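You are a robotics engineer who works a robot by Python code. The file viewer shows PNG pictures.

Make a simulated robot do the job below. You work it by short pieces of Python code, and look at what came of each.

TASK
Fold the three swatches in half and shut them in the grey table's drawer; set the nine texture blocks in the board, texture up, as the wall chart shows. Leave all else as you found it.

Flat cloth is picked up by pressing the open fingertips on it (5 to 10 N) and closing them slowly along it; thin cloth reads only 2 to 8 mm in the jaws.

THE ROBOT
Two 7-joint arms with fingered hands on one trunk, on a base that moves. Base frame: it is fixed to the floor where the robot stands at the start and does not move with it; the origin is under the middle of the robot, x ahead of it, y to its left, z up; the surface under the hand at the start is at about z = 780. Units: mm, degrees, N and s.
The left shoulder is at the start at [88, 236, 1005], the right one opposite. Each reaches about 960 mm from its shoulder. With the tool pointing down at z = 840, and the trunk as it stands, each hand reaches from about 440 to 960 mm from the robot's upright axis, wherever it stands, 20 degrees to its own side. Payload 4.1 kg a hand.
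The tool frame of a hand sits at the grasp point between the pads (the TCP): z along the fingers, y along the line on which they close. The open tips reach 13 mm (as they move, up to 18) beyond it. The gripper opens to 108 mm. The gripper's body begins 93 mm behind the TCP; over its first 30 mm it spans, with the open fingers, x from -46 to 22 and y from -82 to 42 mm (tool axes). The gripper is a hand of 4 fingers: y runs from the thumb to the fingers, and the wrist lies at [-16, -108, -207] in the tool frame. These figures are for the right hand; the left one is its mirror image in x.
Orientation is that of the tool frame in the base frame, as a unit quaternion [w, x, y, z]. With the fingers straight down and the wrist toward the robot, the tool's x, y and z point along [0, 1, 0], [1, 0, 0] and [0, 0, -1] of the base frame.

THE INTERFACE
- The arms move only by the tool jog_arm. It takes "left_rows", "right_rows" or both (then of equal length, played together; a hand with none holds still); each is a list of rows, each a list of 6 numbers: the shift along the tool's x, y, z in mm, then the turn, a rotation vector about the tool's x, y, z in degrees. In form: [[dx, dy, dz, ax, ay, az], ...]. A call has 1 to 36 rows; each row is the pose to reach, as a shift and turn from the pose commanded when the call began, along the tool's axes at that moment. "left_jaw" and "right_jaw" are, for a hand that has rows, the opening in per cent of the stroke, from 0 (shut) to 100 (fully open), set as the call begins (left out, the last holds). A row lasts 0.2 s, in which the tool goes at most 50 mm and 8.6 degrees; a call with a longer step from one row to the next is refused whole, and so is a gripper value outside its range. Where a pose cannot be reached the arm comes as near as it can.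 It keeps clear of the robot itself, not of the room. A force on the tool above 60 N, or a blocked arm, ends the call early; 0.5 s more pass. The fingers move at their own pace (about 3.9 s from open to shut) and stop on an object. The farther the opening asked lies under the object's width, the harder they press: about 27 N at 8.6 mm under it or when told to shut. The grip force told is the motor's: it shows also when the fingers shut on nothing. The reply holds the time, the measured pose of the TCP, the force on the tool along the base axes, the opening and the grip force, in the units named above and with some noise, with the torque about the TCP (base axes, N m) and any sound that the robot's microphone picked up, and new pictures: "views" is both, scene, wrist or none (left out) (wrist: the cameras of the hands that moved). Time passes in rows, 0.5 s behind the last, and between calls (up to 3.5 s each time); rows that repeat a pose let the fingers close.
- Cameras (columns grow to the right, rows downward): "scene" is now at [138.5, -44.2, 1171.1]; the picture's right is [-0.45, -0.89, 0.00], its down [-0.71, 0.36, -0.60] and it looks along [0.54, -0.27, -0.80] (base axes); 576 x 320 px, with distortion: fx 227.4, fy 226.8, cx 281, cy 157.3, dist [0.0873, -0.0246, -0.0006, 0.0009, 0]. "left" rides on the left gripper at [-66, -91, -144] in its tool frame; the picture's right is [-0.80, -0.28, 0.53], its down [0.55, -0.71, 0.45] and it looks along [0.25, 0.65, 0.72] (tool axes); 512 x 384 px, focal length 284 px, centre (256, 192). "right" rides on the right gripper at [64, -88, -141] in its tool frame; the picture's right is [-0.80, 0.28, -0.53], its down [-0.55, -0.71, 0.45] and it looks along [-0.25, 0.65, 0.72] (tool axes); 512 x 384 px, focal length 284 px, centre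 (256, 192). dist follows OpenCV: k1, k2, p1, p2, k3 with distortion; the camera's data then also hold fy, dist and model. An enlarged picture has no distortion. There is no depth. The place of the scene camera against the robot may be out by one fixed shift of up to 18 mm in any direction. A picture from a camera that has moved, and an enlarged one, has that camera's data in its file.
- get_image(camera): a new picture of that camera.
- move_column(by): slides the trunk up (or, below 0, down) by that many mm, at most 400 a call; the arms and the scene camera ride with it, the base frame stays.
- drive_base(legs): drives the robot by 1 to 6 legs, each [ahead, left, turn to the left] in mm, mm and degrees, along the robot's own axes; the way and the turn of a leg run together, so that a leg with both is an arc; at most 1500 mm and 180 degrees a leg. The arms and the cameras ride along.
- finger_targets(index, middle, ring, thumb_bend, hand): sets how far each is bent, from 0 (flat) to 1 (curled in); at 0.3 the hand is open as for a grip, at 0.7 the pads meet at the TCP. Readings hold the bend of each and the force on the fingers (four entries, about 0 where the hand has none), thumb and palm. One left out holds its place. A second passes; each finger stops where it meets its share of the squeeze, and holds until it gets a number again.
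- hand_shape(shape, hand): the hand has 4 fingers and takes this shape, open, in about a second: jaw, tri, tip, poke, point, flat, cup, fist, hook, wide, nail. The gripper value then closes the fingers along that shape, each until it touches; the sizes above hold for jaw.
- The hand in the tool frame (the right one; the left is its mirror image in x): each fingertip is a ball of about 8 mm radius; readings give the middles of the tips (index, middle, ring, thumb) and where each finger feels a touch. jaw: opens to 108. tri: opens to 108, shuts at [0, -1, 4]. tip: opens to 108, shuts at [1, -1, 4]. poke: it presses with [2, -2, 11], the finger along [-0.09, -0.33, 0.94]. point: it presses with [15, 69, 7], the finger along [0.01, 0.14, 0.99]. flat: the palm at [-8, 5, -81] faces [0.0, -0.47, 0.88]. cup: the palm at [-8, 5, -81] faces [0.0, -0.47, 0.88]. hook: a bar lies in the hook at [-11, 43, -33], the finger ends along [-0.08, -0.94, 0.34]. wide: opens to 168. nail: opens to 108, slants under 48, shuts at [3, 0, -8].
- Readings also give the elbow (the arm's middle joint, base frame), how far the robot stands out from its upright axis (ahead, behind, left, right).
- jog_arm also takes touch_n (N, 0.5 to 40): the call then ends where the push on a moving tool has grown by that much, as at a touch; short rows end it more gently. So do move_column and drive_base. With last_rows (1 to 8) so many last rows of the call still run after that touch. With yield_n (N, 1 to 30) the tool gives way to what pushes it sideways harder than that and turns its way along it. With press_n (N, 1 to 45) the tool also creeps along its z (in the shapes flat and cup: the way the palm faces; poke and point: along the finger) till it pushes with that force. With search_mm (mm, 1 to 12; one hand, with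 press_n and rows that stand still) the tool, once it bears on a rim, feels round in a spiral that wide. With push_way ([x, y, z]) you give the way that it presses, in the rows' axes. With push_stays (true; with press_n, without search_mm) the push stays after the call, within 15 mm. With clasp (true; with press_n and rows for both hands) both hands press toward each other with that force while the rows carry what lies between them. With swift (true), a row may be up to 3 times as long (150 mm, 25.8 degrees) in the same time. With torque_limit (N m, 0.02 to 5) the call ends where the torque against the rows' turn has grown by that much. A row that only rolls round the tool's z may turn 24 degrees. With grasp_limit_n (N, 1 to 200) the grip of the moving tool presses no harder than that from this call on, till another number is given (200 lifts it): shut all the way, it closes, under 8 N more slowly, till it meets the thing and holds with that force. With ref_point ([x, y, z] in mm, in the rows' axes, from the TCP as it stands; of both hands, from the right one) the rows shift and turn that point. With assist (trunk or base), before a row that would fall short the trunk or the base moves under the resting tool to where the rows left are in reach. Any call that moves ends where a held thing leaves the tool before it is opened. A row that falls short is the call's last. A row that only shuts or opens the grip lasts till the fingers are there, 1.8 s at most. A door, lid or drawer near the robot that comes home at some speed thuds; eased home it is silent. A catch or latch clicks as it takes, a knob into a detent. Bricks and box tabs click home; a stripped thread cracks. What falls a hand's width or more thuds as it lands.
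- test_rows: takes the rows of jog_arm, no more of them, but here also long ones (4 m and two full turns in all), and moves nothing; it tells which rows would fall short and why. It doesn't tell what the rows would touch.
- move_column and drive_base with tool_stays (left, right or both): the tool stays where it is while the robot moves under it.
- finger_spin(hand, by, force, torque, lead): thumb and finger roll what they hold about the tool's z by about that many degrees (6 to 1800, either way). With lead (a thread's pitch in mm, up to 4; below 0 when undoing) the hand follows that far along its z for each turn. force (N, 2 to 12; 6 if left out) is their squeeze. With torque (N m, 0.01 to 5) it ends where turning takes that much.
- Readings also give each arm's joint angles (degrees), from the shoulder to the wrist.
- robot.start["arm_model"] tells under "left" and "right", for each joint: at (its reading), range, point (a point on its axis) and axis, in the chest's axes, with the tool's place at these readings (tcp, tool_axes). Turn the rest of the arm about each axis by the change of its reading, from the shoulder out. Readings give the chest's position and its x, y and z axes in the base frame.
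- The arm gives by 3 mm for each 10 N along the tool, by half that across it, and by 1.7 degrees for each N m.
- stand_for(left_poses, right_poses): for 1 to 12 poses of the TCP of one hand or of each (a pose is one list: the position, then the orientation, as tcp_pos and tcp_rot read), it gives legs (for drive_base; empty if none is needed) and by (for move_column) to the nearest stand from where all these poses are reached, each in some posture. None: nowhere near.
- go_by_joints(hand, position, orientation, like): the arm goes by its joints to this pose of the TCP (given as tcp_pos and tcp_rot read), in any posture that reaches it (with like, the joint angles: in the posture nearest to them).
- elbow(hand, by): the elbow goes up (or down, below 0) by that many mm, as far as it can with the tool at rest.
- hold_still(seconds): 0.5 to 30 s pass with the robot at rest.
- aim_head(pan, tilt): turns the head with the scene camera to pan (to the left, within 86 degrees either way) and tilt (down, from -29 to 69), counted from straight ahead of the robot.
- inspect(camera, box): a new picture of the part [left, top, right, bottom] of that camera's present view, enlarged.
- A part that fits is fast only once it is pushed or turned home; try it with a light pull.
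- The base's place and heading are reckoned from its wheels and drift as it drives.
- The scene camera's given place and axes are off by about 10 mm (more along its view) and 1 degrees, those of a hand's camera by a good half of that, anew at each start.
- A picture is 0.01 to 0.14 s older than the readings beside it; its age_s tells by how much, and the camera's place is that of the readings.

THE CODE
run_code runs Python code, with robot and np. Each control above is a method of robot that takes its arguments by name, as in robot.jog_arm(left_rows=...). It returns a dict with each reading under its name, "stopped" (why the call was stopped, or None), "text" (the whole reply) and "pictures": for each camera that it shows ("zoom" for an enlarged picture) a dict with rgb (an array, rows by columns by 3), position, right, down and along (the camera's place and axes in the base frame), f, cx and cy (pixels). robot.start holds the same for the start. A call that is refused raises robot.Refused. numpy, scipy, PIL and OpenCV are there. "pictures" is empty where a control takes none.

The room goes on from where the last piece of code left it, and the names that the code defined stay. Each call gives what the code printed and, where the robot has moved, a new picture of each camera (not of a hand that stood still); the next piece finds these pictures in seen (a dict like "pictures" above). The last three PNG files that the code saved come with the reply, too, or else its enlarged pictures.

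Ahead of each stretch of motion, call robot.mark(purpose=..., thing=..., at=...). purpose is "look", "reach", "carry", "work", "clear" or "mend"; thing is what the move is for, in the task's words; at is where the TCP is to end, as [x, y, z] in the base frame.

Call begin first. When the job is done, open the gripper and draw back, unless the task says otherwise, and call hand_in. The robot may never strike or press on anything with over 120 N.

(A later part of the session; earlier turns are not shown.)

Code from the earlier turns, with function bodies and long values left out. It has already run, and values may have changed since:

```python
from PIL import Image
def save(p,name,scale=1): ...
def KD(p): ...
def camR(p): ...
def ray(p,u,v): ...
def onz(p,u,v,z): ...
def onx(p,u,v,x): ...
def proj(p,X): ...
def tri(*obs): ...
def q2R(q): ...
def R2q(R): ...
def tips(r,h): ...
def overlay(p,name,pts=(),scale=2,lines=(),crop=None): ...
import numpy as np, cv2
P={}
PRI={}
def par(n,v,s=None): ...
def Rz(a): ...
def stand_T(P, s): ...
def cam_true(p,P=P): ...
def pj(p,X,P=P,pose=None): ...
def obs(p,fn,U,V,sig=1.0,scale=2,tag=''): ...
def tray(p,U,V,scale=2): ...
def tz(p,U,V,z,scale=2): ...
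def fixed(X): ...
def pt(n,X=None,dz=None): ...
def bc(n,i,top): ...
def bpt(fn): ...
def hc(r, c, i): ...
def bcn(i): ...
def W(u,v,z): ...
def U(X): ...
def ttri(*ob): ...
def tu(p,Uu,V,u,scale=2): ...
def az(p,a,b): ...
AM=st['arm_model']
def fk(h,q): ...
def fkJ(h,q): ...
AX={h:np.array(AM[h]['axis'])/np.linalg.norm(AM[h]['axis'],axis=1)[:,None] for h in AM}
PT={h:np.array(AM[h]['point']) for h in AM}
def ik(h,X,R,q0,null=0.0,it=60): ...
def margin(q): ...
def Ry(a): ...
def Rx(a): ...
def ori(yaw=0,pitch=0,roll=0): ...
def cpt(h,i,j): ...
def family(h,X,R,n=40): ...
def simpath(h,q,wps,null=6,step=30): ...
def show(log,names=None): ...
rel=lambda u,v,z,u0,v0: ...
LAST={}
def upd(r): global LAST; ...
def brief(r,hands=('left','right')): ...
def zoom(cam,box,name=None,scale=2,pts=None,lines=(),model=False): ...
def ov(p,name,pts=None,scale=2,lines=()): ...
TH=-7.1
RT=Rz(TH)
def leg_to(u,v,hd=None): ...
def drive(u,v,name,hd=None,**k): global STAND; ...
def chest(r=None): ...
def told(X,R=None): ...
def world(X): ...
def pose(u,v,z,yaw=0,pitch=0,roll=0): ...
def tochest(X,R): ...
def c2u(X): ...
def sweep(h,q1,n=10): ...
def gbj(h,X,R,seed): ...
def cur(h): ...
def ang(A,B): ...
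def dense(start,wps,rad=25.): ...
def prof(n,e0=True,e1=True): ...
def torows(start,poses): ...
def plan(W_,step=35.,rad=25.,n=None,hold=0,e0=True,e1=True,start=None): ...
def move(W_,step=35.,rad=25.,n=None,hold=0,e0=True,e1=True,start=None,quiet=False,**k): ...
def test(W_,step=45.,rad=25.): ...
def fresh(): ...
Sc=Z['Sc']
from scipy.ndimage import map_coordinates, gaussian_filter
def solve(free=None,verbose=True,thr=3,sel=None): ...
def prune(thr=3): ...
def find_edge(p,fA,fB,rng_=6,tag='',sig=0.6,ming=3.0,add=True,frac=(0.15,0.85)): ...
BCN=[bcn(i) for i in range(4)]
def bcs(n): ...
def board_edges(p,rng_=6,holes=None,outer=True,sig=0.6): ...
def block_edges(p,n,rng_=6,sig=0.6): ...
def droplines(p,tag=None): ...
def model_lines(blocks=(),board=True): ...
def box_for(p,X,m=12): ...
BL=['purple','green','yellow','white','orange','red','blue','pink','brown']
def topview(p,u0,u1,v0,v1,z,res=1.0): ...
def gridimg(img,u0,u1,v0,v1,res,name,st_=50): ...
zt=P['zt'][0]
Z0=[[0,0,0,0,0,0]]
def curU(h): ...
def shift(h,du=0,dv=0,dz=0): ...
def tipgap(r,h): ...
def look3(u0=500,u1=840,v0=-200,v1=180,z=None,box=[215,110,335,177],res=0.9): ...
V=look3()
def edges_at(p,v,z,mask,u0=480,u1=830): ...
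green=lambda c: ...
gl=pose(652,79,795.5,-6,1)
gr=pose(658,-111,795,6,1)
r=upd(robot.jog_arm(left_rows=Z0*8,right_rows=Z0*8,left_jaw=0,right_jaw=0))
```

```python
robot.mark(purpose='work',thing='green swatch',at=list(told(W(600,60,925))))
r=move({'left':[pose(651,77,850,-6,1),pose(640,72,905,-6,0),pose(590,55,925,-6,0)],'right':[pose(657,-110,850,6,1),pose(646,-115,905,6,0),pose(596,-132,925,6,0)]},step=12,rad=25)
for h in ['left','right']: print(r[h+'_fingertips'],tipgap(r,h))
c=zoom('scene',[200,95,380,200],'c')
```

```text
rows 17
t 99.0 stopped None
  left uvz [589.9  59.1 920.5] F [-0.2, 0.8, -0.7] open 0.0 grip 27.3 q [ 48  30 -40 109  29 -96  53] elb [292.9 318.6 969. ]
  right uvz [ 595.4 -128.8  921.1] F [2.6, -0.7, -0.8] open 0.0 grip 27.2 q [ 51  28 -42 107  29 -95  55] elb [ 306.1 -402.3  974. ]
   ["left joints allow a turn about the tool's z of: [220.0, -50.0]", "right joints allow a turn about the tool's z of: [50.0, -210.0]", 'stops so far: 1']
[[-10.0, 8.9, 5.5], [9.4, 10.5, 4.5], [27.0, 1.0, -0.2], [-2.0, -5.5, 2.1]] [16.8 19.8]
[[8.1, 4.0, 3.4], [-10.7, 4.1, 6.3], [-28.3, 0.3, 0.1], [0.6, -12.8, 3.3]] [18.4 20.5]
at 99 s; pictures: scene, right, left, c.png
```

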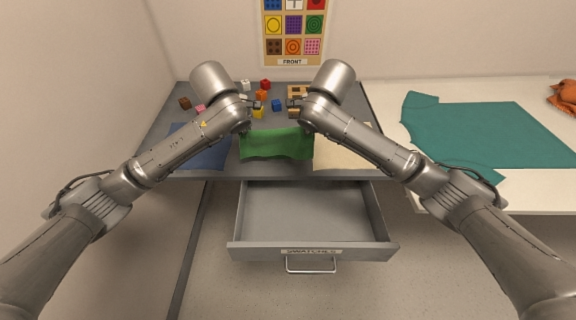

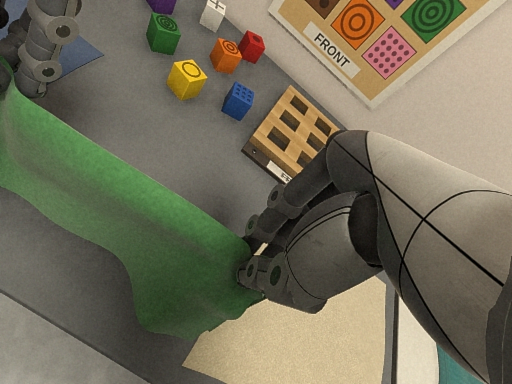

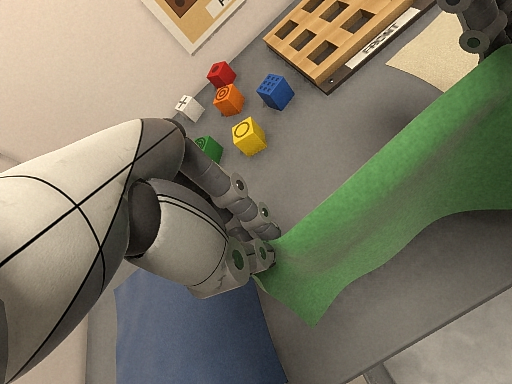

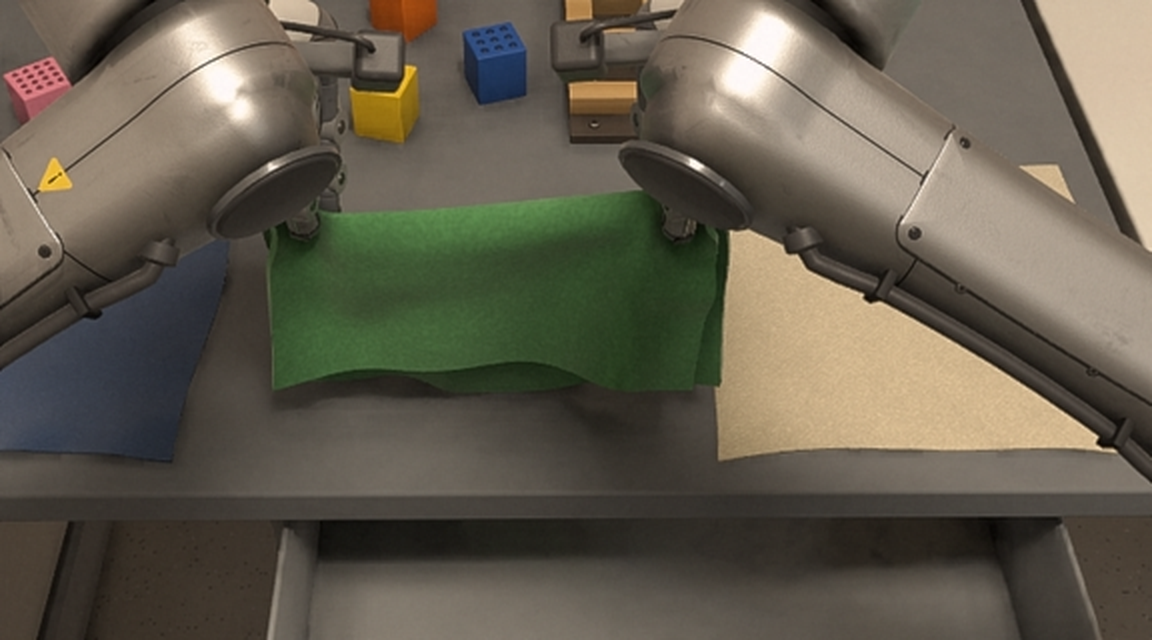

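```python
V=fresh()
X,e=ttri((c,273,389),(V['left'],312*2,325*2)); print('left bottom',U(X),e)
d=zoom('scene',[215,170,415,282],'d')
src5=r'''
W5={h:cpt(h,4,5)[0] for h in AM}
def links(h,q):
    X,R,pts,J=fkJ(h,q); a6=J[3:,5]/200; s=(W5[h]-PT[h][5])@AX[h][5]; w5=pts[5]+a6*s
    m=1 if h=='right' else -1
    cam=X+R@np.array([65*m,-90,-143])
    return [('upper',pts[1],pts[3],55),('elbow',pts[3],pts[3],65),('fore',pts[3],w5,48),('wrist',w5,pts[5],48),('flange',pts[5],pts[6],42),('cam',cam,cam,22)]
BOX={'table':([520,-436,760],[1125,462,781]),'wall':([-2000,468,0],[2000,600,2500]),'back':([1122,-2000,0],[1300,600,2500]),'white':([405,-2000,755],[1125,-442,781]),
     'dfront':([300,-370,645],[314,96,753]),'dL':([314,78,645],[535,84,742]),'dR':([314,-356,645],[535,-350,742]),'handle':([252,-212,672],[300,-60,684])}
def clearance(h,q,conv=None):
    best=[]
    for n,a,b,rad in links(h,q):
        pp=(conv or c2u)(np.linspace(a,b,12))
        for k,(lo,hi) in BOX.items():
            dd=np.linalg.norm(np.maximum(np.maximum(np.array(lo)-pp,pp-np.array(hi)),0),axis=1).min()-rad; best.append((round(dd),n,k))
    return sorted(best)[:3]
def simw(h,wps,q=None):
    log=simpath(h,LAST[h+'_joint angles'] if q is None else q,[tochest(*w) for w in wps])
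    for q,mm,me,pts in log: print('  ',h,np.round(q).astype(int),'m%.0f e%.0f'%(mm,me),'elb',np.round(c2u(pts[3])),clearance(h,q))
'''
exec(src5); open('clr.py','w').write(src5)
def laypath(vl,sep,dur=0,u0=338,zf=655,L=112,top=8,yaw=6,pit=10,uend=462):
    zt_=zf+L+4
    keys=[(470,915,0),(390,860,0),(u0,zt_+25,0),(u0+3,zt_,0),(u0+42,zt_-22,4),(uend,zf+top+13,pit)]
    return {'left':[pose(u,vl,z,-yaw,p) for u,z,p in keys],'right':[pose(u+dur,vl-sep,z,yaw,p) for u,z,p in keys]}
LP=laypath(-5,188,5)
for h in LP: simw(h,LP[h])
test(LP)
```

```text
left bottom [562.7  81.4 818.8] [0.0, 0.0]
   left [  45   27  -49  127   23 -109   67] m6 e0 elb [282. 297. 939.] [(106, 'elbow', 'wall'), (116, 'upper', 'wall'), (123, 'fore', 'wall')]
   left [  38   28  -61  136   13 -110   74] m5 e0 elb [239. 316. 903.] [(87, 'elbow', 'wall'), (97, 'upper', 'wall'), (104, 'fore', 'wall')]
   left [  30   29  -71  137    1 -106   77] m6 e0 elb [191. 332. 873.] [(71, 'elbow', 'wall'), (81, 'upper', 'wall'), (88, 'fore', 'wall')]
   left [  29   30  -72  133   -1 -102   77] m9 e0 elb [181. 337. 869.] [(66, 'elbow', 'wall'), (76, 'upper', 'wall'), (83, 'fore', 'wall')]
   left [ 29  31 -72 126  -4 -93  78] m14 e0 elb [182. 344. 873.] [(59, 'elbow', 'wall'), (69, 'upper', 'wall'), (76, 'fore', 'wall')]
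   left [ 29  30 -72 106 -10 -72  81] m22 e0 elb [185. 334. 870.] [(17, 'fore', 'dfront'), (17, 'wrist', 'dfront'), (34, 'cam', 'dfront')]
   right [  39   39  -42  133   29 -103   62] m11 e0 elb [ 243. -485.  949.] [(168, 'elbow', 'white'), (170, 'elbow', 'dfront'), (178, 'upper', 'white')]
   right [  29   41  -51  142   17 -102   67] m2 e0 elb [ 187. -507.  916.] [(176, 'elbow', 'dfront'), (177, 'fore', 'dfront'), (186, 'upper', 'dfront')]
   right [ 20  42 -60 142   3 -97  69] m1 e0 elb [ 126. -519.  889.] [(166, 'flange', 'dfront'), (171, 'cam', 'dfront'), (177, 'fore', 'dfront')]
   right [ 18  42 -61 139   1 -92  69] m3 e0 elb [ 115. -520.  885.] [(141, 'flange', 'dfront'), (147, 'cam', 'dfront'), (169, 'fore', 'dfront')]
   right [ 18  42 -61 131  -3 -84  69] m9 e0 elb [ 117. -519.  884.] [(111, 'flange', 'dfront'), (112, 'cam', 'dfront'), (128, 'fore', 'dfront')]
   right [ 19  37 -60 110  -9 -64  71] m18 e0 elb [ 126. -495.  870.] [(17, 'fore', 'dfront'), (17, 'wrist', 'dfront'), (37, 'cam', 'dfront')]
every row is in reach
left fingertips at the last pose, as now bent (base frame): [[466.0, -71.0, 671.0], [471.0, -53.0, 673.0], [466.0, -33.0, 675.0], [454.0, -60.0, 672.0]]
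right fingertips at the last pose, as now bent (base frame): [[444.0, -241.0, 672.0], [444.0, -260.0, 670.0], [439.0, -276.0, 676.0], [427.0, -248.0, 670.0]]
at 100 s; pictures: scene, d.png
```

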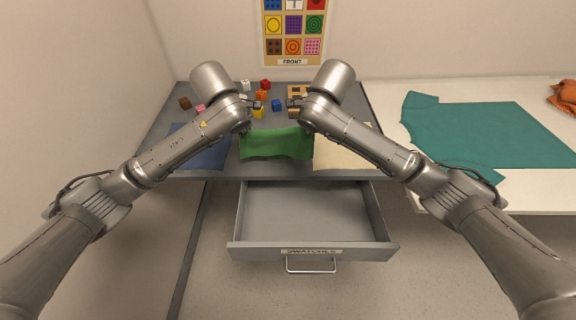

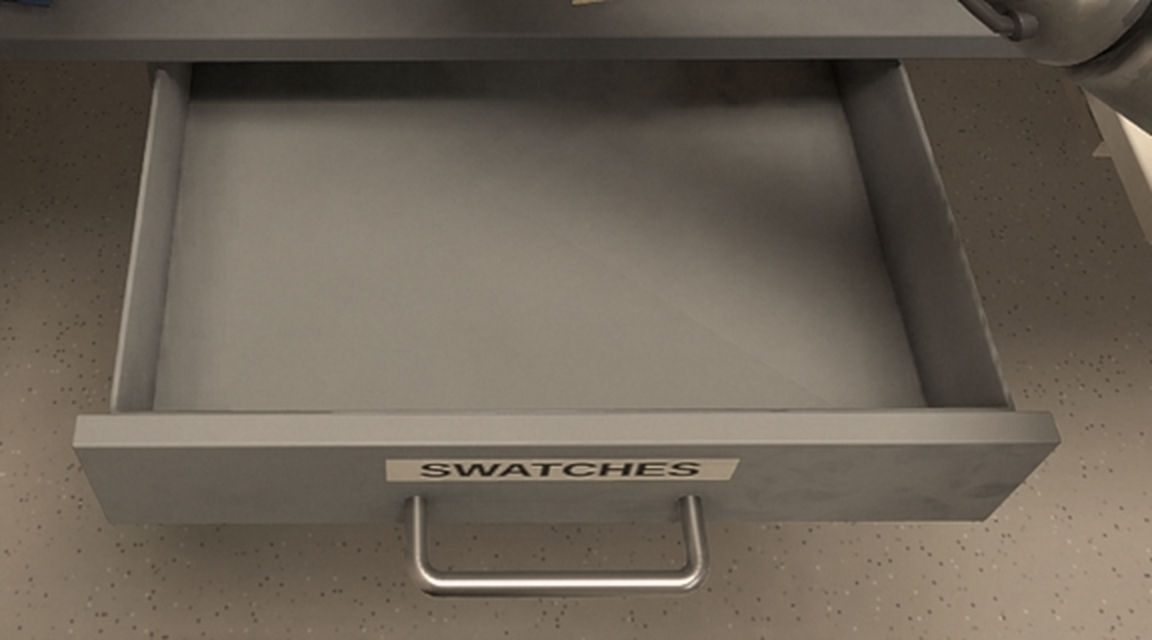

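```python
print('front top',tu(d,73,447,300),tu(d,1060,442,300),'bottom',tu(d,111,522,300),tu(d,984,520,300),'posts',tu(d,416,504,300),tu(d,691,504,300))
for zf in [648,654,660]:
    print(zf,'BL',U(tz(d,189,99,zf)),'BR',U(tz(d,850,97,zf)),'FL',U(tz(d,155,410,zf)),'FR',U(tz(d,926,406,zf)),'| Sc',U(tz(Sc,290,218,zf)),U(tz(Sc,866,222,zf)))
for zs in [735,745]: print(zs,U(tz(d,168,72,zs)),U(tz(d,122,411,zs)),U(tz(d,897,64,zs)),U(tz(d,1006,407,zs)))
def simat(u0,v0,h,wps,q,cz=1165,hd=0):
    # wps in world; robot at table coords u0,v0
    C=Rz(TH+hd); c0=W(u0,v0,cz)+C@np.array([6,0,0])
    log=simpath(h,q,[(C.T@(X-c0),C.T@R) for X,R in wps]); conv=lambda X:U((C@np.array(X).T).T+c0)
    for q,mm,me,pts in log: print('  ',h,np.round(q).astype(int),'m%.0f e%.0f'%(mm,me),'elb',np.round(conv(pts[3])),clearance(h,q,conv))
    return q
LP=laypath(-5,188,5,u0=350,pit=6,uend=465)
for h in LP: simat(-160,-110,h,LP[h],LAST[h+'_joint angles'])
```

```text
front top [300.   93.9 754.8] [ 300.  -367.1  756.1] bottom [300.   92.6 651.1] [ 300.  -367.   648.8] posts [300.  -67.5 676.4] [ 300.  -208.4  674.8]
648 BL [570.5  78.3 648. ] BR [ 569.8 -360.4  648. ] FL [360.9  76.8 648. ] FR [ 361.4 -353.6  648. ] | Sc [569.   79.3 648. ] [ 571.2 -351.6  648. ]
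654 BL [566.4  77.2 654. ] BR [ 565.7 -357.9  654. ] FL [358.5  75.7 654. ] FR [ 359.  -351.1  654. ] | Sc [564.2  77.3 654. ] [ 566.3 -350.2  654. ]
660 BL [562.2  76.1 660. ] BR [ 561.5 -355.4  660. ] FL [356.   74.7 660. ] FR [ 356.5 -348.7  660. ] | Sc [559.3  75.2 660. ] [ 561.5 -348.7  660. ]
735 [529.6  76.8 735. ] [325.1  77.3 735. ] [ 533.1 -357.6  735. ] [ 325.3 -357.1  735. ]
745 [522.3  74.8 745. ] [321.   75.3 745. ] [ 525.8 -352.9  745. ] [ 321.2 -352.4  745. ]
   left [ 44  32 -42 119  27 -99  57] m16 e0 elb [207. 276. 953.] [(127, 'elbow', 'wall'), (137, 'upper', 'wall'), (144, 'fore', 'wall')]
   left [  35   34  -49  130   19 -100   63] m14 e0 elb [156. 300. 914.] [(103, 'elbow', 'wall'), (113, 'upper', 'wall'), (120, 'fore', 'wall')]
   left [ 27  35 -56 130   9 -95  66] m13 e0 elb [109. 313. 886.] [(90, 'elbow', 'wall'), (100, 'upper', 'wall'), (107, 'fore', 'wall')]
   left [ 26  35 -57 127   7 -91  66] m15 e0 elb [100. 314. 881.] [(89, 'elbow', 'wall'), (99, 'upper', 'wall'), (106, 'fore', 'wall')]
   left [ 26  35 -58 119   3 -82  66] m21 e0 elb [102. 311. 880.] [(92, 'elbow', 'wall'), (102, 'upper', 'wall'), (109, 'fore', 'wall')]
   left [ 28  30 -59  98   1 -65  66] m30 e0 elb [118. 283. 874.] [(29, 'fore', 'dfront'), (29, 'wrist', 'dfront'), (47, 'cam', 'dfront')]
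   right [ 46  30 -44 117  27 -99  59] m16 e0 elb [ 219. -477.  958.] [(180, 'elbow', 'dfront'), (190, 'upper', 'dfront'), (192, 'elbow', 'white')]
   right [  37   32  -52  128   19 -101   65] m14 e0 elb [ 172. -501.  918.] [(182, 'elbow', 'dfront'), (182, 'fore', 'dfront'), (192, 'upper', 'dfront')]
   right [ 30  33 -59 128   9 -95  68] m16 e0 elb [ 128. -514.  889.] [(165, 'flange', 'dfront'), (169, 'cam', 'dfront'), (174, 'fore', 'dfront')]
   right [ 29  33 -60 125   7 -91  68] m17 e0 elb [ 119. -516.  884.] [(140, 'flange', 'dfront'), (144, 'cam', 'dfront'), (163, 'fore', 'dfront')]
   right [ 29  32 -61 117   3 -83  68] m23 e0 elb [ 121. -513.  884.] [(111, 'cam', 'dfront'), (111, 'flange', 'dfront'), (123, 'fore', 'dfront')]
   right [ 31  28 -62  96   1 -65  69] m32 e0 elb [ 134. -486.  879.] [(28, 'fore', 'dfront'), (28, 'wrist', 'dfront'), (50, 'cam', 'dfront')]
at 100 s; pictures: none, as the robot has not moved
```

```python
robot.mark(purpose='carry',thing='green swatch',at=list(told(W(465,-5,676))))
r=drive(-155,-112,'c'); P['st_c'][:]=P['st_b']; PRI['st_c']=(P['st_b'].copy(),np.array([3,3,.4])); brief(r)
ul,ur=curU('left'),curU('right'); sep=ul[1]-ur[1]; print(ul,ur,sep)
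keys=[(470,912),(390,850),(352,800),(352,778)]
r=move({'left':[pose(u,-5,z,-6,0) for u,z in keys],'right':[pose(u+5,-5-188,z,6,0) for u,z in keys]},step=20,rad=25)
for h in ['left','right']: print(r[h+'_fingertips'],tipgap(r,h))
c=zoom('scene',[200,150,420,272],'c')
```

```text
leg [-62.6 -58.8  -0.1]
base uv [-153.1 -108.5] -7.2 stands out [740.0, 290.0, 450.0, 430.0]
t 101.7 stopped None
  left uvz [526.9  -0.3 920. ] F [0.5, 0.7, -1.8] open 0.0 grip 27.2 q [ 48  30 -40 109  29 -96  53] elb [229.7 259.4 970. ]
  right uvz [ 532.5 -188.6  920.5] F [-0.2, -2.1, -1.2] open 0.0 grip 27.0 q [ 51  28 -42 107  29 -95  55] elb [ 241.9 -461.6  974. ]
   ['stops so far: 1']
[527.5  -2.3 920. ] [ 533.1 -190.6  920.5] 188.34830523612263
rows 15
t 105.7 stopped None
  left uvz [350.8  -2.9 778.4] F [0.2, 0.7, 0.6] open 0.0 grip 27.4 q [ 24  33 -54 129   6 -93  62] elb [ 91.3 302.6 868. ]
  right uvz [ 355.9 -190.9  777.9] F [-0.4, -1.0, 0.3] open 0.0 grip 26.6 q [ 27  30 -57 127   6 -94  65] elb [ 112.4 -506.   870. ]
   ["left joints allow a turn about the tool's z of: [270.0, -30.0]", "right joints allow a turn about the tool's z of: [30.0, -270.0]", 'stops so far: 1']
[[-10.0, 8.9, 5.5], [9.4, 10.5, 4.5], [27.0, 1.0, -0.2], [-2.0, -5.5, 2.1]] [16.8 19.8]
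[[8.1, 4.0, 3.4], [-10.7, 4.1, 6.3], [-28.3, 0.3, 0.1], [0.6, -12.8, 3.3]] [18.4 20.5]
at 106 s; pictures: scene, right, left, c.png
```

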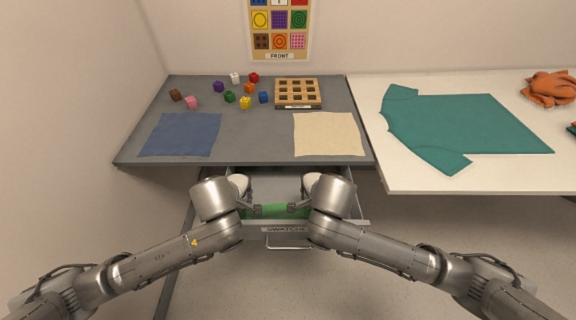

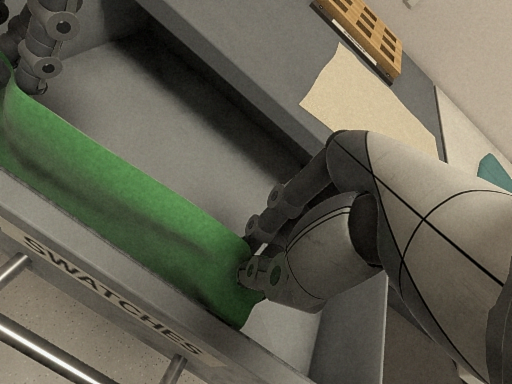

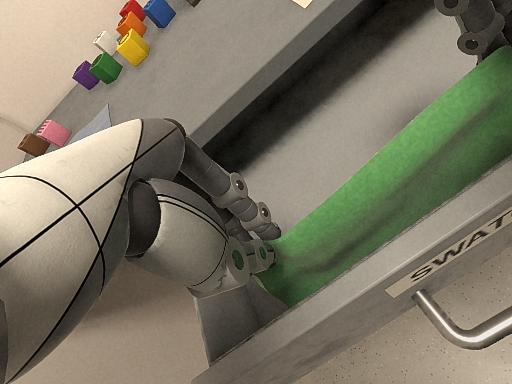

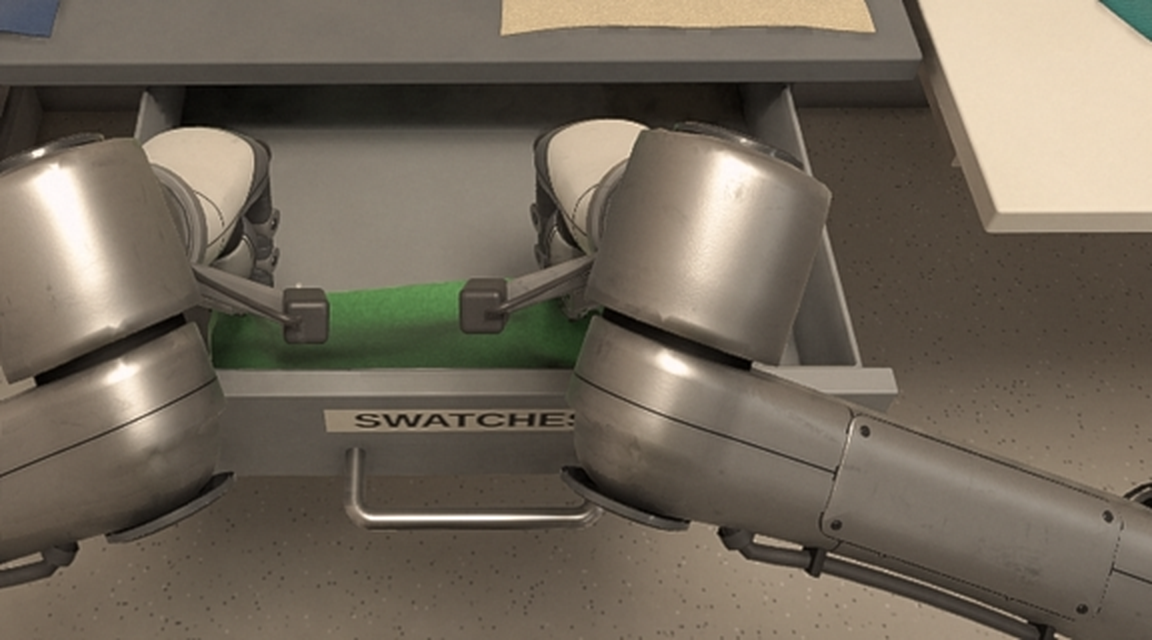

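```python
keys=[(358,768,0),(400,748,2),(462,690,6),(466,680,7)]
r=move({'left':[pose(u,-5,z,-6,p) for u,z,p in keys],'right':[pose(u+3,-5-188,z,6,p) for u,z,p in keys]},step=12,rad=15)
V=look3(300,560,-280,100,z=663,box=[200,150,420,272])
```

```text
rows 16
t 110.3 stopped None
  left uvz [466.   -3.5 680.6] F [-1.4, 0.7, -0.2] open 0.0 grip 26.4 q [ 25  29 -55 100  -1 -65  62] elb [103.7 275.9 861. ]
  right uvz [ 468.3 -191.1  680.9] F [-0.3, -1.4, 1.9] open 0.0 grip 26.8 q [ 28  27 -59  98  -2 -66  66] elb [ 121.7 -483.7  865. ]
   ["left joints allow a turn about the tool's z of: [70.0, -40.0]", "right joints allow a turn about the tool's z of: [40.0, -70.0]", 'stops so far: 1']
at 110 s; pictures: scene, right, left, t.png, top2.png
```

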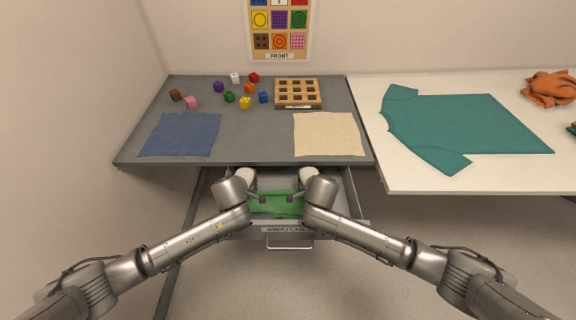

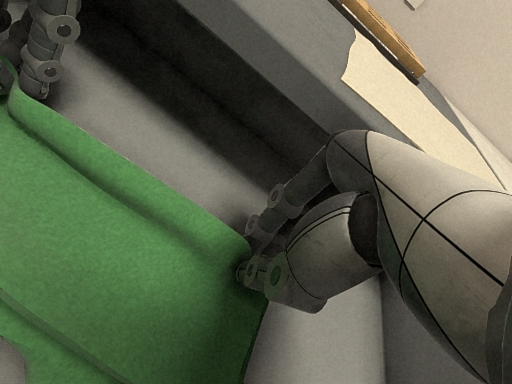

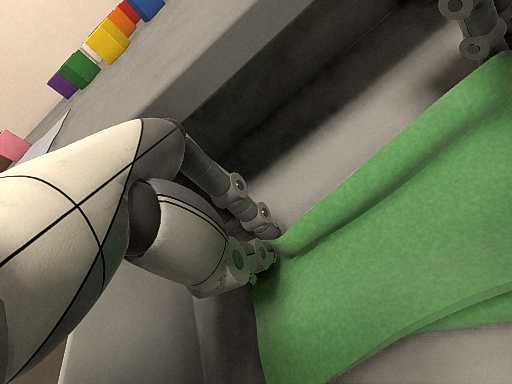

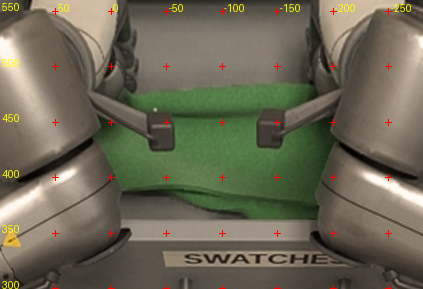

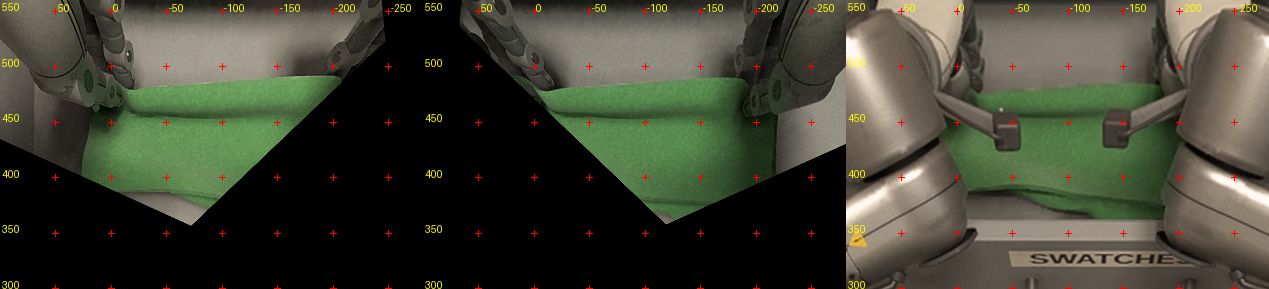

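```python
def intool(h,Xw): X,R=cur(h); return R.T@(told(Xw)-X)
for n,a_,b_ in [('PIP',(455,5),(276,192)),('DIP',(475,43),(253,225))]:
    X,e=ttri((V['left'],a_[0]*2,a_[1]*2),(V['right'],b_[0]*2,b_[1]*2)); print('right',n,U(X),intool('right',X),e)
for n,a_,b_ in [('PIP',(238,186),(64,26)),('DIP',(264,213),(52,69))]:
    X,e=ttri((V['left'],a_[0]*2,a_[1]*2),(V['right'],b_[0]*2,b_[1]*2)); print('left',n,U(X),intool('left',X),e)
ov(V['right'],'a.png',lines=[[W(520,-300,781),W(520,100,781)],[W(520,-300,760),W(520,100,760)]])
```

```text
right PIP [ 479.1 -169.7  724.1] [ 22.3  18.  -41.3] [0.8, 0.8]
right DIP [ 473.3 -173.7  698.5] [ 18.8   8.5 -16.6] [0.9, 0.9]
left PIP [481.5 -25.4 721.5] [-18.3  21.9 -38.4] [0.5, 0.5]
left DIP [479.2 -23.9 693. ] [-17.   15.9 -10.5] [0.8, 0.8]
at 110 s; pictures: a.png
```

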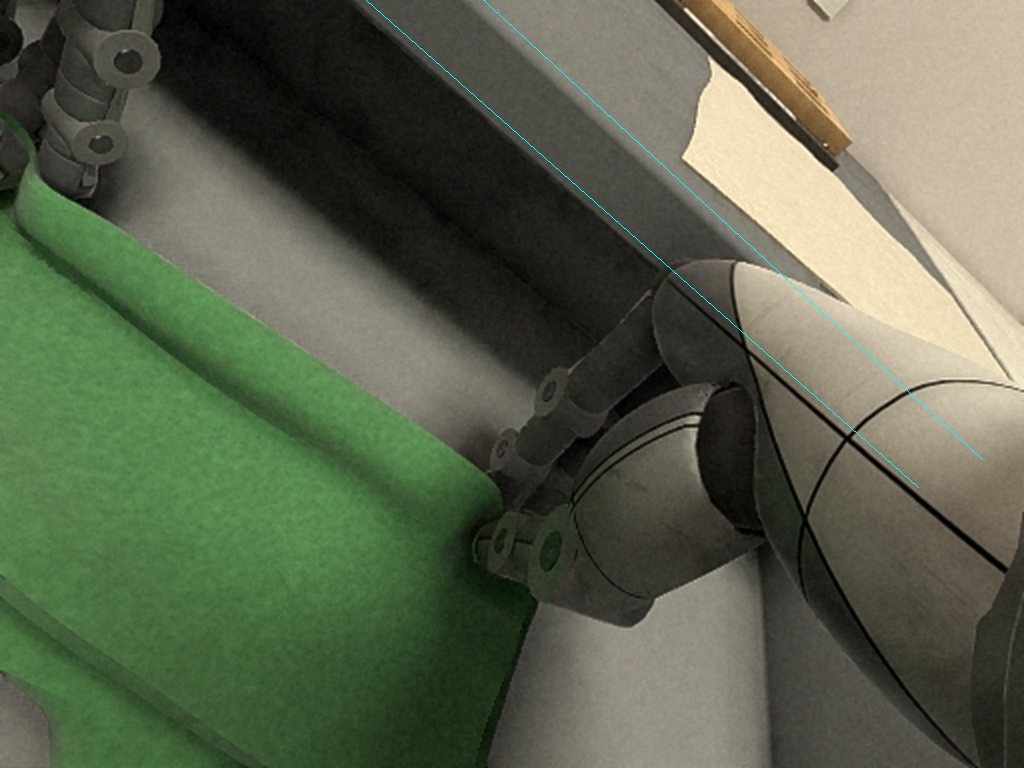

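```python
robot.mark(purpose='clear',thing='green swatch',at=list(told(W(450,-5,830))))
r=move({'left':[shift('left',3,0,-2)],'right':[shift('right',3,0,-2)]},n=3,hold=3,left_jaw=32,right_jaw=32)
keys=[(466,725,11),(450,790,8),(455,840,1)]
r=move({'left':[pose(u,-5,z,-6,p) for u,z,p in keys],'right':[pose(u+2,-5-188,z,6,p) for u,z,p in keys]},step=22,rad=20)
V=look3(300,560,-280,100,z=663,box=[200,150,420,272])
```

```text
rows 6
t 111.7 stopped None
  left uvz [468.7  -3.3 678.5] F [-2.1, 1.0, -0.3] open 35.3 grip 0.1 q [ 26  28 -55  99  -1 -64  62] elb [104.9 274.1 861. ]
  right uvz [ 472.1 -191.1  678.2] F [-1.4, -0.7, 1.4] open 34.1 grip 0.0 q [ 28  27 -59  97  -2 -66  66] elb [ 123.5 -481.4  866. ]
   ["left joints allow a turn about the tool's z of: [70.0, -40.0]", "right joints allow a turn about the tool's z of: [40.0, -70.0]", 'stops so far: 1']
rows 10
t 114.8 stopped None
  left uvz [455.   -2.9 838.7] F [-1.1, 1.3, 0.3] open 35.5 grip 0.1 q [ 36  32 -47 119  18 -91  58] elb [167.8 286.9 915. ]
  right uvz [ 456.9 -190.8  840.5] F [-0.8, -0.9, -0.9] open 34.1 grip 0.1 q [ 39  30 -49 117  18 -93  60] elb [ 182.7 -488.2  917. ]
   ["left joints allow a turn about the tool's z of: [240.0, -40.0]", "right joints allow a turn about the tool's z of: [30.0, -240.0]", 'stops so far: 1']
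at 115 s; pictures: scene, right, left, t.png, top2.png
```

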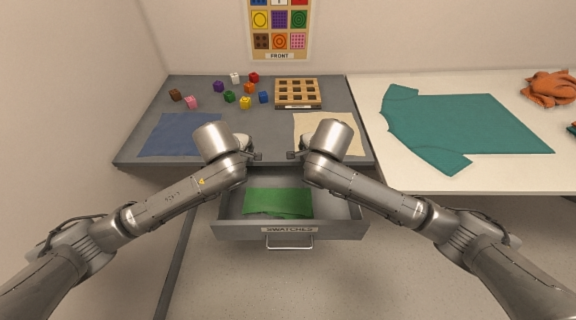

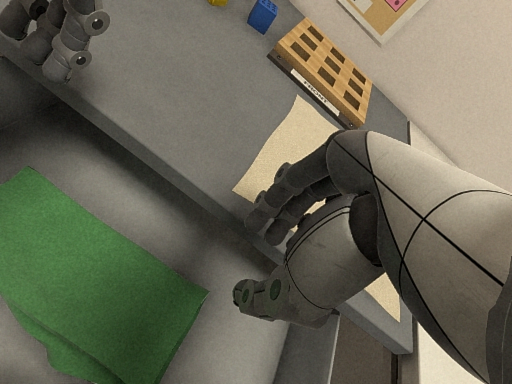

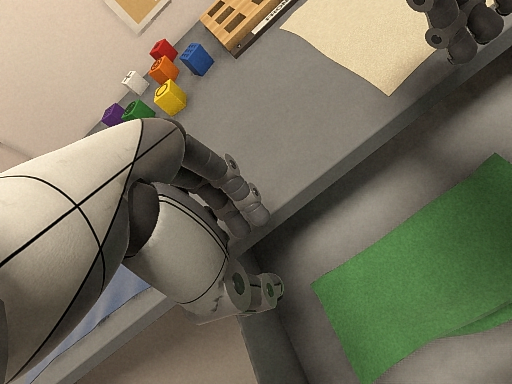

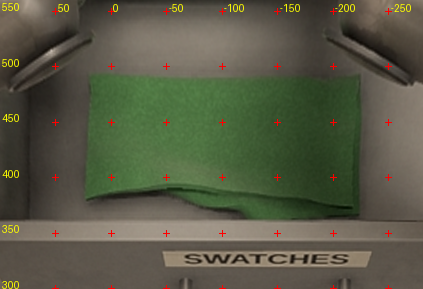

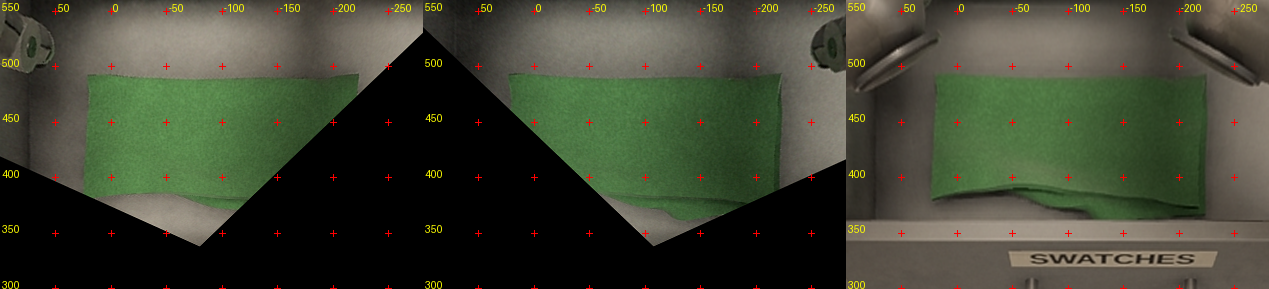

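```python
c=zoom('scene',[230,172,326,226],'c'); a=zoom('left',[290,215,512,384],'a'); b=zoom('right',[0,200,245,384],'b')
def localize(stand,blocks=BL,cams=('scene','left','right'),rng0=8,show=False):
    ps=[]
    for cam in cams:
        p0=upd(robot.get_image(camera=cam))['pictures'][cam]
        X=[f(P) for f in BCN]+([bc(n,None,1)(P) for n in blocks] if cam=='scene' else [])
        uv=pj(p0,np.array(X))
        if cam!='scene' and not ((uv[:,0]>0)&(uv[:,0]<512)&(uv[:,1]>0)&(uv[:,1]<384)).any(): continue
        ps.append(zoom(cam,box_for(p0,X,6),None))
    for it in range(3):
        for p in ps:
            droplines(p); k=board_edges(p,[rng0,4,3][it])
            for n in blocks: k+=block_edges(p,n,[rng0,4,3][it])
        SD=solve(['st_'+stand],sel=lambda p,t:any(p is q for q in ps),verbose=it==2)
    prune(3); print('stand',stand,np.round(P['st_'+stand],2),np.round(SD['st_'+stand],2))
    if show:
        for i,p in enumerate(ps): ov(p,'loc%d.png'%i,lines=model_lines(blocks))
    return ps
ps=localize('c')
```

```text
rms pts 0.00 (0) lines 1.61 (334)
stand c [ 1.7  2.8 -0.2] [0.1 0.6 0. ]
at 115 s; pictures: c.png, a.png, b.png
```

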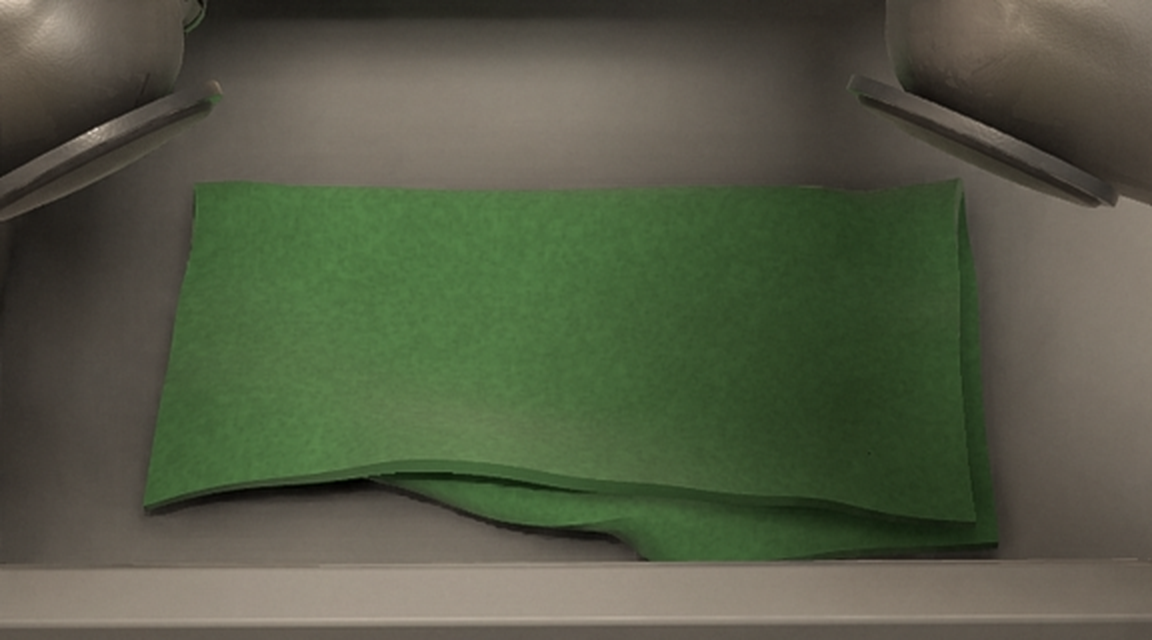

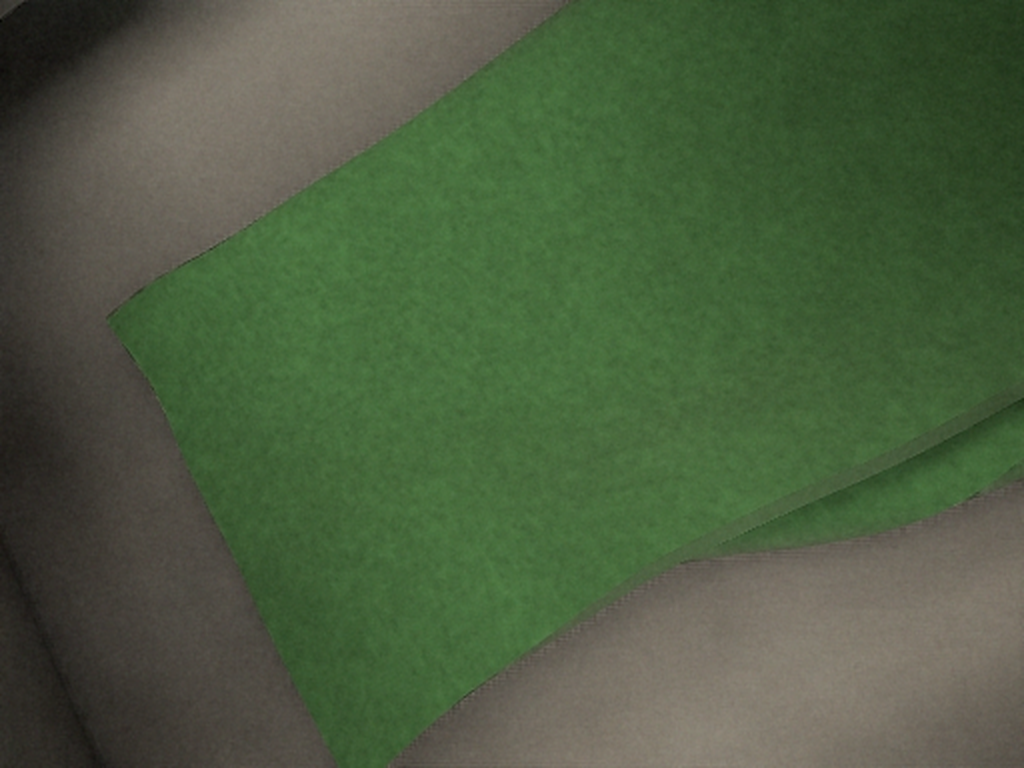

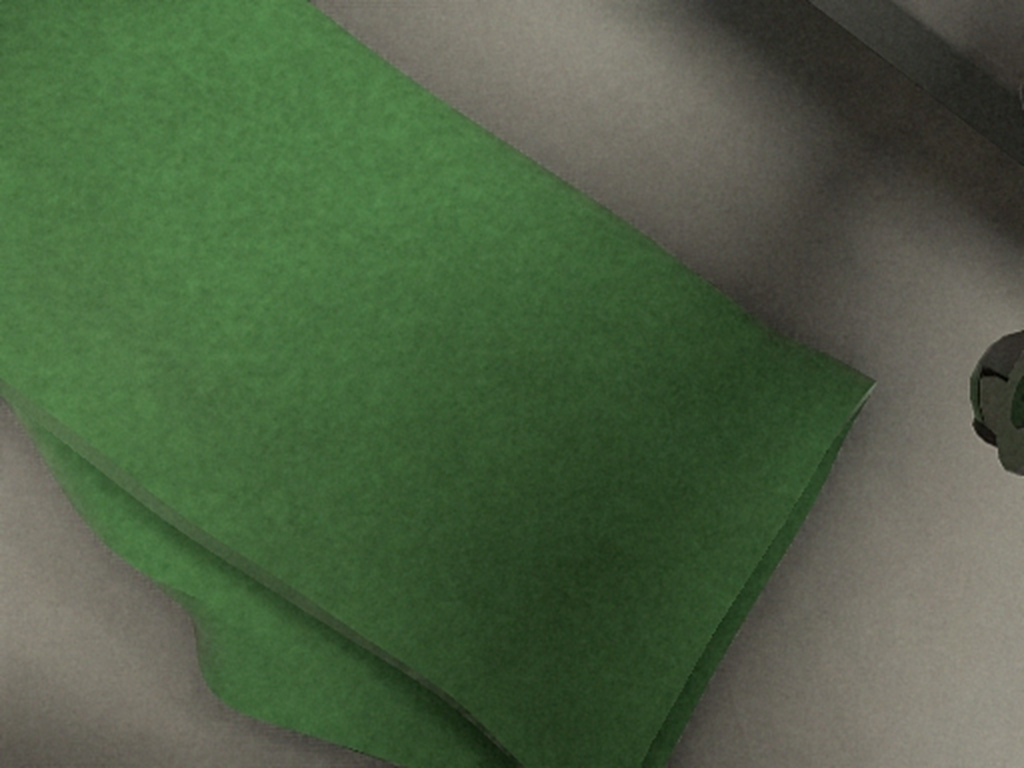

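```python
def hp(p,s=4):
    g=np.asarray(p['rgb'],float).mean(2); g=gaussian_filter(g,0.7); l=gaussian_filter(g,s); return ((g-l)/(l+10)).astype(np.float32)
def heightmap(ps,u0,u1,v0,v1,zs,res=0.7,win=14):
    uu,vv=np.meshgrid(np.arange(u1,u0,-res),np.arange(v1,v0,-res),indexing='ij'); H=[hp(p) for p in ps]; C=[]
    for z in zs:
        X=np.stack([uu,vv,np.full_like(uu,z,dtype=float)],-1).reshape(-1,3)@RT.T; I=[]
        for p,h in zip(ps,H):
            uv=pj(p,X).reshape(*uu.shape,2).astype(np.float32); I.append(cv2.remap(h,uv[...,0],uv[...,1],cv2.INTER_LINEAR))
        f=lambda x:gaussian_filter(x,win/2/res)
        best=None
        for sh in [-3,-2,-1,0,1,2,3]:
            J=np.roll(I[1],sh,0); n=f(I[0]*J)/np.sqrt(f(I[0]**2)*f(J**2)+1e-12); best=n if best is None else np.maximum(best,n)
        C.append(best)
    C=np.array(C); return np.array(zs)[C.argmax(0)],C.max(0),uu,vv
a2=zoom('left',[295,230,495,380],None); b2=zoom('right',[0,160,200,310],None)
Hm,Cm,uu,vv=heightmap([a2,b2],370,510,-130,40,np.arange(645,700,1.0))
import matplotlib; matplotlib.use('Agg'); import matplotlib.pyplot as plt
fig,ax=plt.subplots(1,2,figsize=(14,6)); im=ax[0].imshow(np.where(Cm>0.25,Hm,np.nan),extent=[40,-130,370,510],cmap='turbo',vmin=650,vmax=690); plt.colorbar(im,ax=ax[0]); ax[1].imshow(Cm,extent=[40,-130,370,510]); plt.savefig('h.png')
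ov(a2,'a.png');ov(b2,'b.png')
```

```text
Traceback (most recent call last):
  File "code56", line 18, in <module>
    import matplotlib; matplotlib.use('Agg'); import matplotlib.pyplot as plt
    ^^^^^^^^^^^^^^^^^
ModuleNotFoundError: No module named 'matplotlib'
at 115 s; pictures: 146_zoom.png, 147_zoom.png
```

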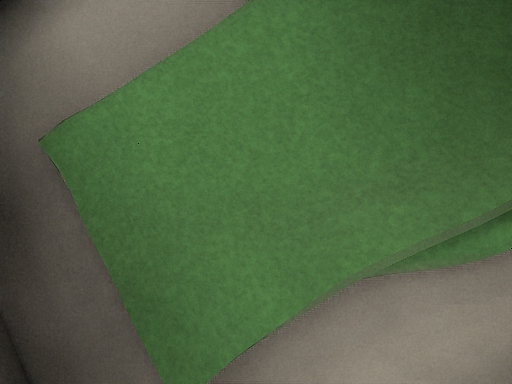

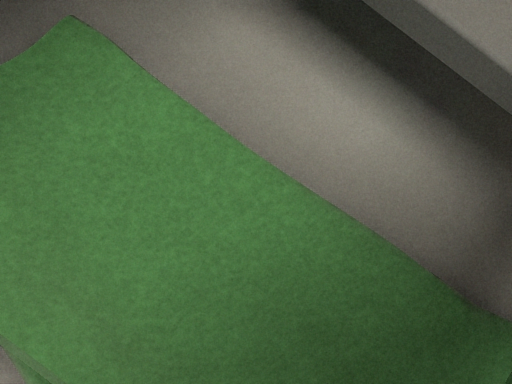

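```python
def table(Hm,Cm,uu,vv,st_=14):
    print('u\\v ',' '.join('%4d'%v for v in vv[0,::st_]))
    for i in range(0,Hm.shape[0],st_): print('%4d'%uu[i,0],' '.join('%4d'%h if c_>0.2 else '   .' for h,c_ in zip(Hm[i,::st_],Cm[i,::st_])))
table(Hm,Cm,uu,vv); print(np.round(Cm[::28,::28],2))
Hm2,Cm2,uu2,vv2=heightmap([a2,c],360,510,-130,40,np.arange(645,700,1.0)); table(Hm2,Cm2,uu2,vv2)
Hm2,Cm2,uu2,vv2=heightmap([b,c],360,510,-240,-60,np.arange(645,700,1.0)); table(Hm2,Cm2,uu2,vv2)
```

```text
u\v    40   30   20   10    0   -9  -18  -28  -38  -48  -58  -67  -77  -87  -97 -107 -116 -126
 510    .  645  645  646  645  645  645  645  645  645  645  645  645  645  645    .    .    .
 500    .  666  666  649  646  645  645  645  645  645  645  647  648  651  648    .    .    .
 490    .  668  670  668  668  668  670  670  669  668  668  667  667  669  668    .    .    .
 480    .  670  671  668  666  667  669  670  669  669  668  668  667  668  668  668    .    .
 470    .    .  663  663  663  664  665  666  666  666  666  666  667  667  667  667  666    .
 461    .    .  663  662  661  661  662  662  662  662  663  663  663  664  664  664  663  663
 451    .    .  662  662  662  662  661  660  660  661  661  660  661  661  661  661  661  661
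 441    .    .    .  663  663  663  662  661  661  661  660  660  660  661  661  660  661  660
 431    .    .    .    .  663  664  664  663  662  661  661  661  661  661  661  661  661  661
 421    .    .    .    .    .  665  666  665  664  663  663  662  662  661  661  661  661  661
 412    .    .    .    .    .    .  667  667  668  669  666  664  664  664  663  662  661  661
 402    .    .    .    .    .    .    .  668  670  672  671  670  669  668  666  664  663    .
 392    .    .    .    .    .    .    .    .    .  675  676  675  675  674    .    .    .    .
 382    .    .    .    .    .    .    .    .    .  652  652  660  694    .    .    .    .    .
 372    .    .    .    .    .    .    .    .    .    .  652  661  699    .    .    .    .    .
[[0.2 0.5 0.7 0.7 0.6 0.5 0.5 0.2 0. ]
 [0.2 0.6 0.7 0.8 0.7 0.7 0.7 0.3 0. ]
 [0.1 0.3 0.6 0.5 0.6 0.6 0.6 0.5 0.3]
 [0.1 0.2 0.6 0.6 0.6 0.6 0.6 0.6 0.4]
 [0.  0.  0.3 0.5 0.6 0.6 0.6 0.5 0.5]
 [0.  0.  0.  0.2 0.4 0.4 0.4 0.4 0.4]
 [0.  0.  0.  0.  0.2 0.3 0.3 0.2 0.1]
 [0.  0.  0.  0.1 0.1 0.3 0.3 0.  0. ]]
u\v    40   30   20   10    0   -9  -18  -28  -38  -48  -58  -67  -77  -87  -97 -107 -116 -126
 510  656  657  657  656  656  656  657  657  657  656  656  656    .    .    .    .    .    .
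 500  656  659  658  666  666  667  666  666  666  666  665  666  666  669    .    .    .    .
 490  659  668  675  674  674  675  674  669  661  661  661  661  661  661  661    .    .    .
 480  672  676  676  675  675  676  677  677  661  661  661  661  661  661  661  661    .    .
 470  672  681  683  672  671    .    .  658  658  659  658  658  658  659  660  660  658  657
 461  645  681  686  670  670  669  656  656  656  655  655  656  656  656  657  657  657  656
 451  646  669  670  670  670  669  655  655  654  654  655  654  654  654  654  655  655  655
 441  646  646  672  671  670  669  664  655  655  655  654  654  654  655  655  655  655  655
 431  647  649    .  672    .    .    .    .  656  656  655  655  655  655  655  655  655  655
 421  654  661  664  674  674    .    .    .    .    .    .  656  656  656  656  656  655  655
 412  654  664  672  676  676  676    .    .    .    .    .    .    .  658  657  657  656  656
 402  655  664  675    .    .    .    .    .    .    .    .    .    .    .    .    .    .    .
 392  657    .    .    .    .    .    .    .    .    .  673  673  671  670  645  646    .    .
 382    .    .    .    .    .  659    .    .    .  654  673  673  677  645  646  646  646    .
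 372    .    .    .    .    .    .    .    .    .    .  679  679  680  646  645  645    .    .
 363    .    .    .    .    .    .    .    .    .    .    .    .  661  662  645  645    .    .
u\v   -60  -69  -79  -89  -99 -109 -118 -128 -138 -148 -158 -167 -177 -187 -197 -207 -216 -226 -236
 510  675  659  655  655  654  654  652  652  653  654  654    .  670  687  649  649  650    .  664
 500  658  666  657  656  655  655  653  661  655  655  656  666    .    .  659  650  651  651    .
 490  674  674  673  672  671  671  670  670  671  667  666  659  659  658  664  655  653  652  645
 480  674  674  673  672  672  672  672  673  672  673  660  659  659  657  655  654  652  651  649
 470  673  672  672  672  672  672  673  673  671  656  656  656  656  656  655  654  652  651  649
 461  667  668  668  670  670  670  669  669  663  654  654  655  655  654  655  655  654  653  650
 451  665  665  665  665  666  666  665  665  665  658  653  653  654  654  655  655  655  654  650
 441  665  665  665  665  665  665  665  664  664  652  652  653  654  654  656  657  655  656  650
 431  665  665  665  665  664  665  665  664  664    .  652  653  653  654  656  657  656  652  646
 421  666  666  665  665  665  665  664    .    .    .    .  653  653  654  655  655  652  649  645
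 412    .    .    .    .    .    .    .  665    .    .    .    .  654  655  656  652  650  648  645
 402    .    .    .    .    .    .    .    .    .    .    .    .    .  655  656  652  650  648  645
 392  653  669  668  667  645  667  666  667  663  662  661  661  661  658  657  654  652  650  647
 382  651  669  673  645  645  667  667  668  668  665  666  670  661  660  658    .    .    .    .
 372  653  678  646  645  645    .  674  674  672  663  659  670  669  660    .    .    .    .    .
 363    .  648  654  658  645    .    .  666  663  662    .    .    .    .    .    .    .    .    .
at 115 s; pictures: none, as the robot has not moved
```

```python
def bright(p,name,g=0.5,scale=2):
    q=dict(p); q['rgb']=(255*(np.asarray(p['rgb'])/255.)**g).astype(np.uint8); ov(q,name,scale=scale)
V=fresh()
e1=zoom('left',[270,80,512,260],None); bright(e1,'a.png')
e2=zoom('right',[0,40,200,190],None); bright(e2,'b.png')
c2=zoom('scene',[215,158,375,247],None); bright(c2,'c.png')
```

```text
at 115 s; pictures: a.png, b.png, c.png
```

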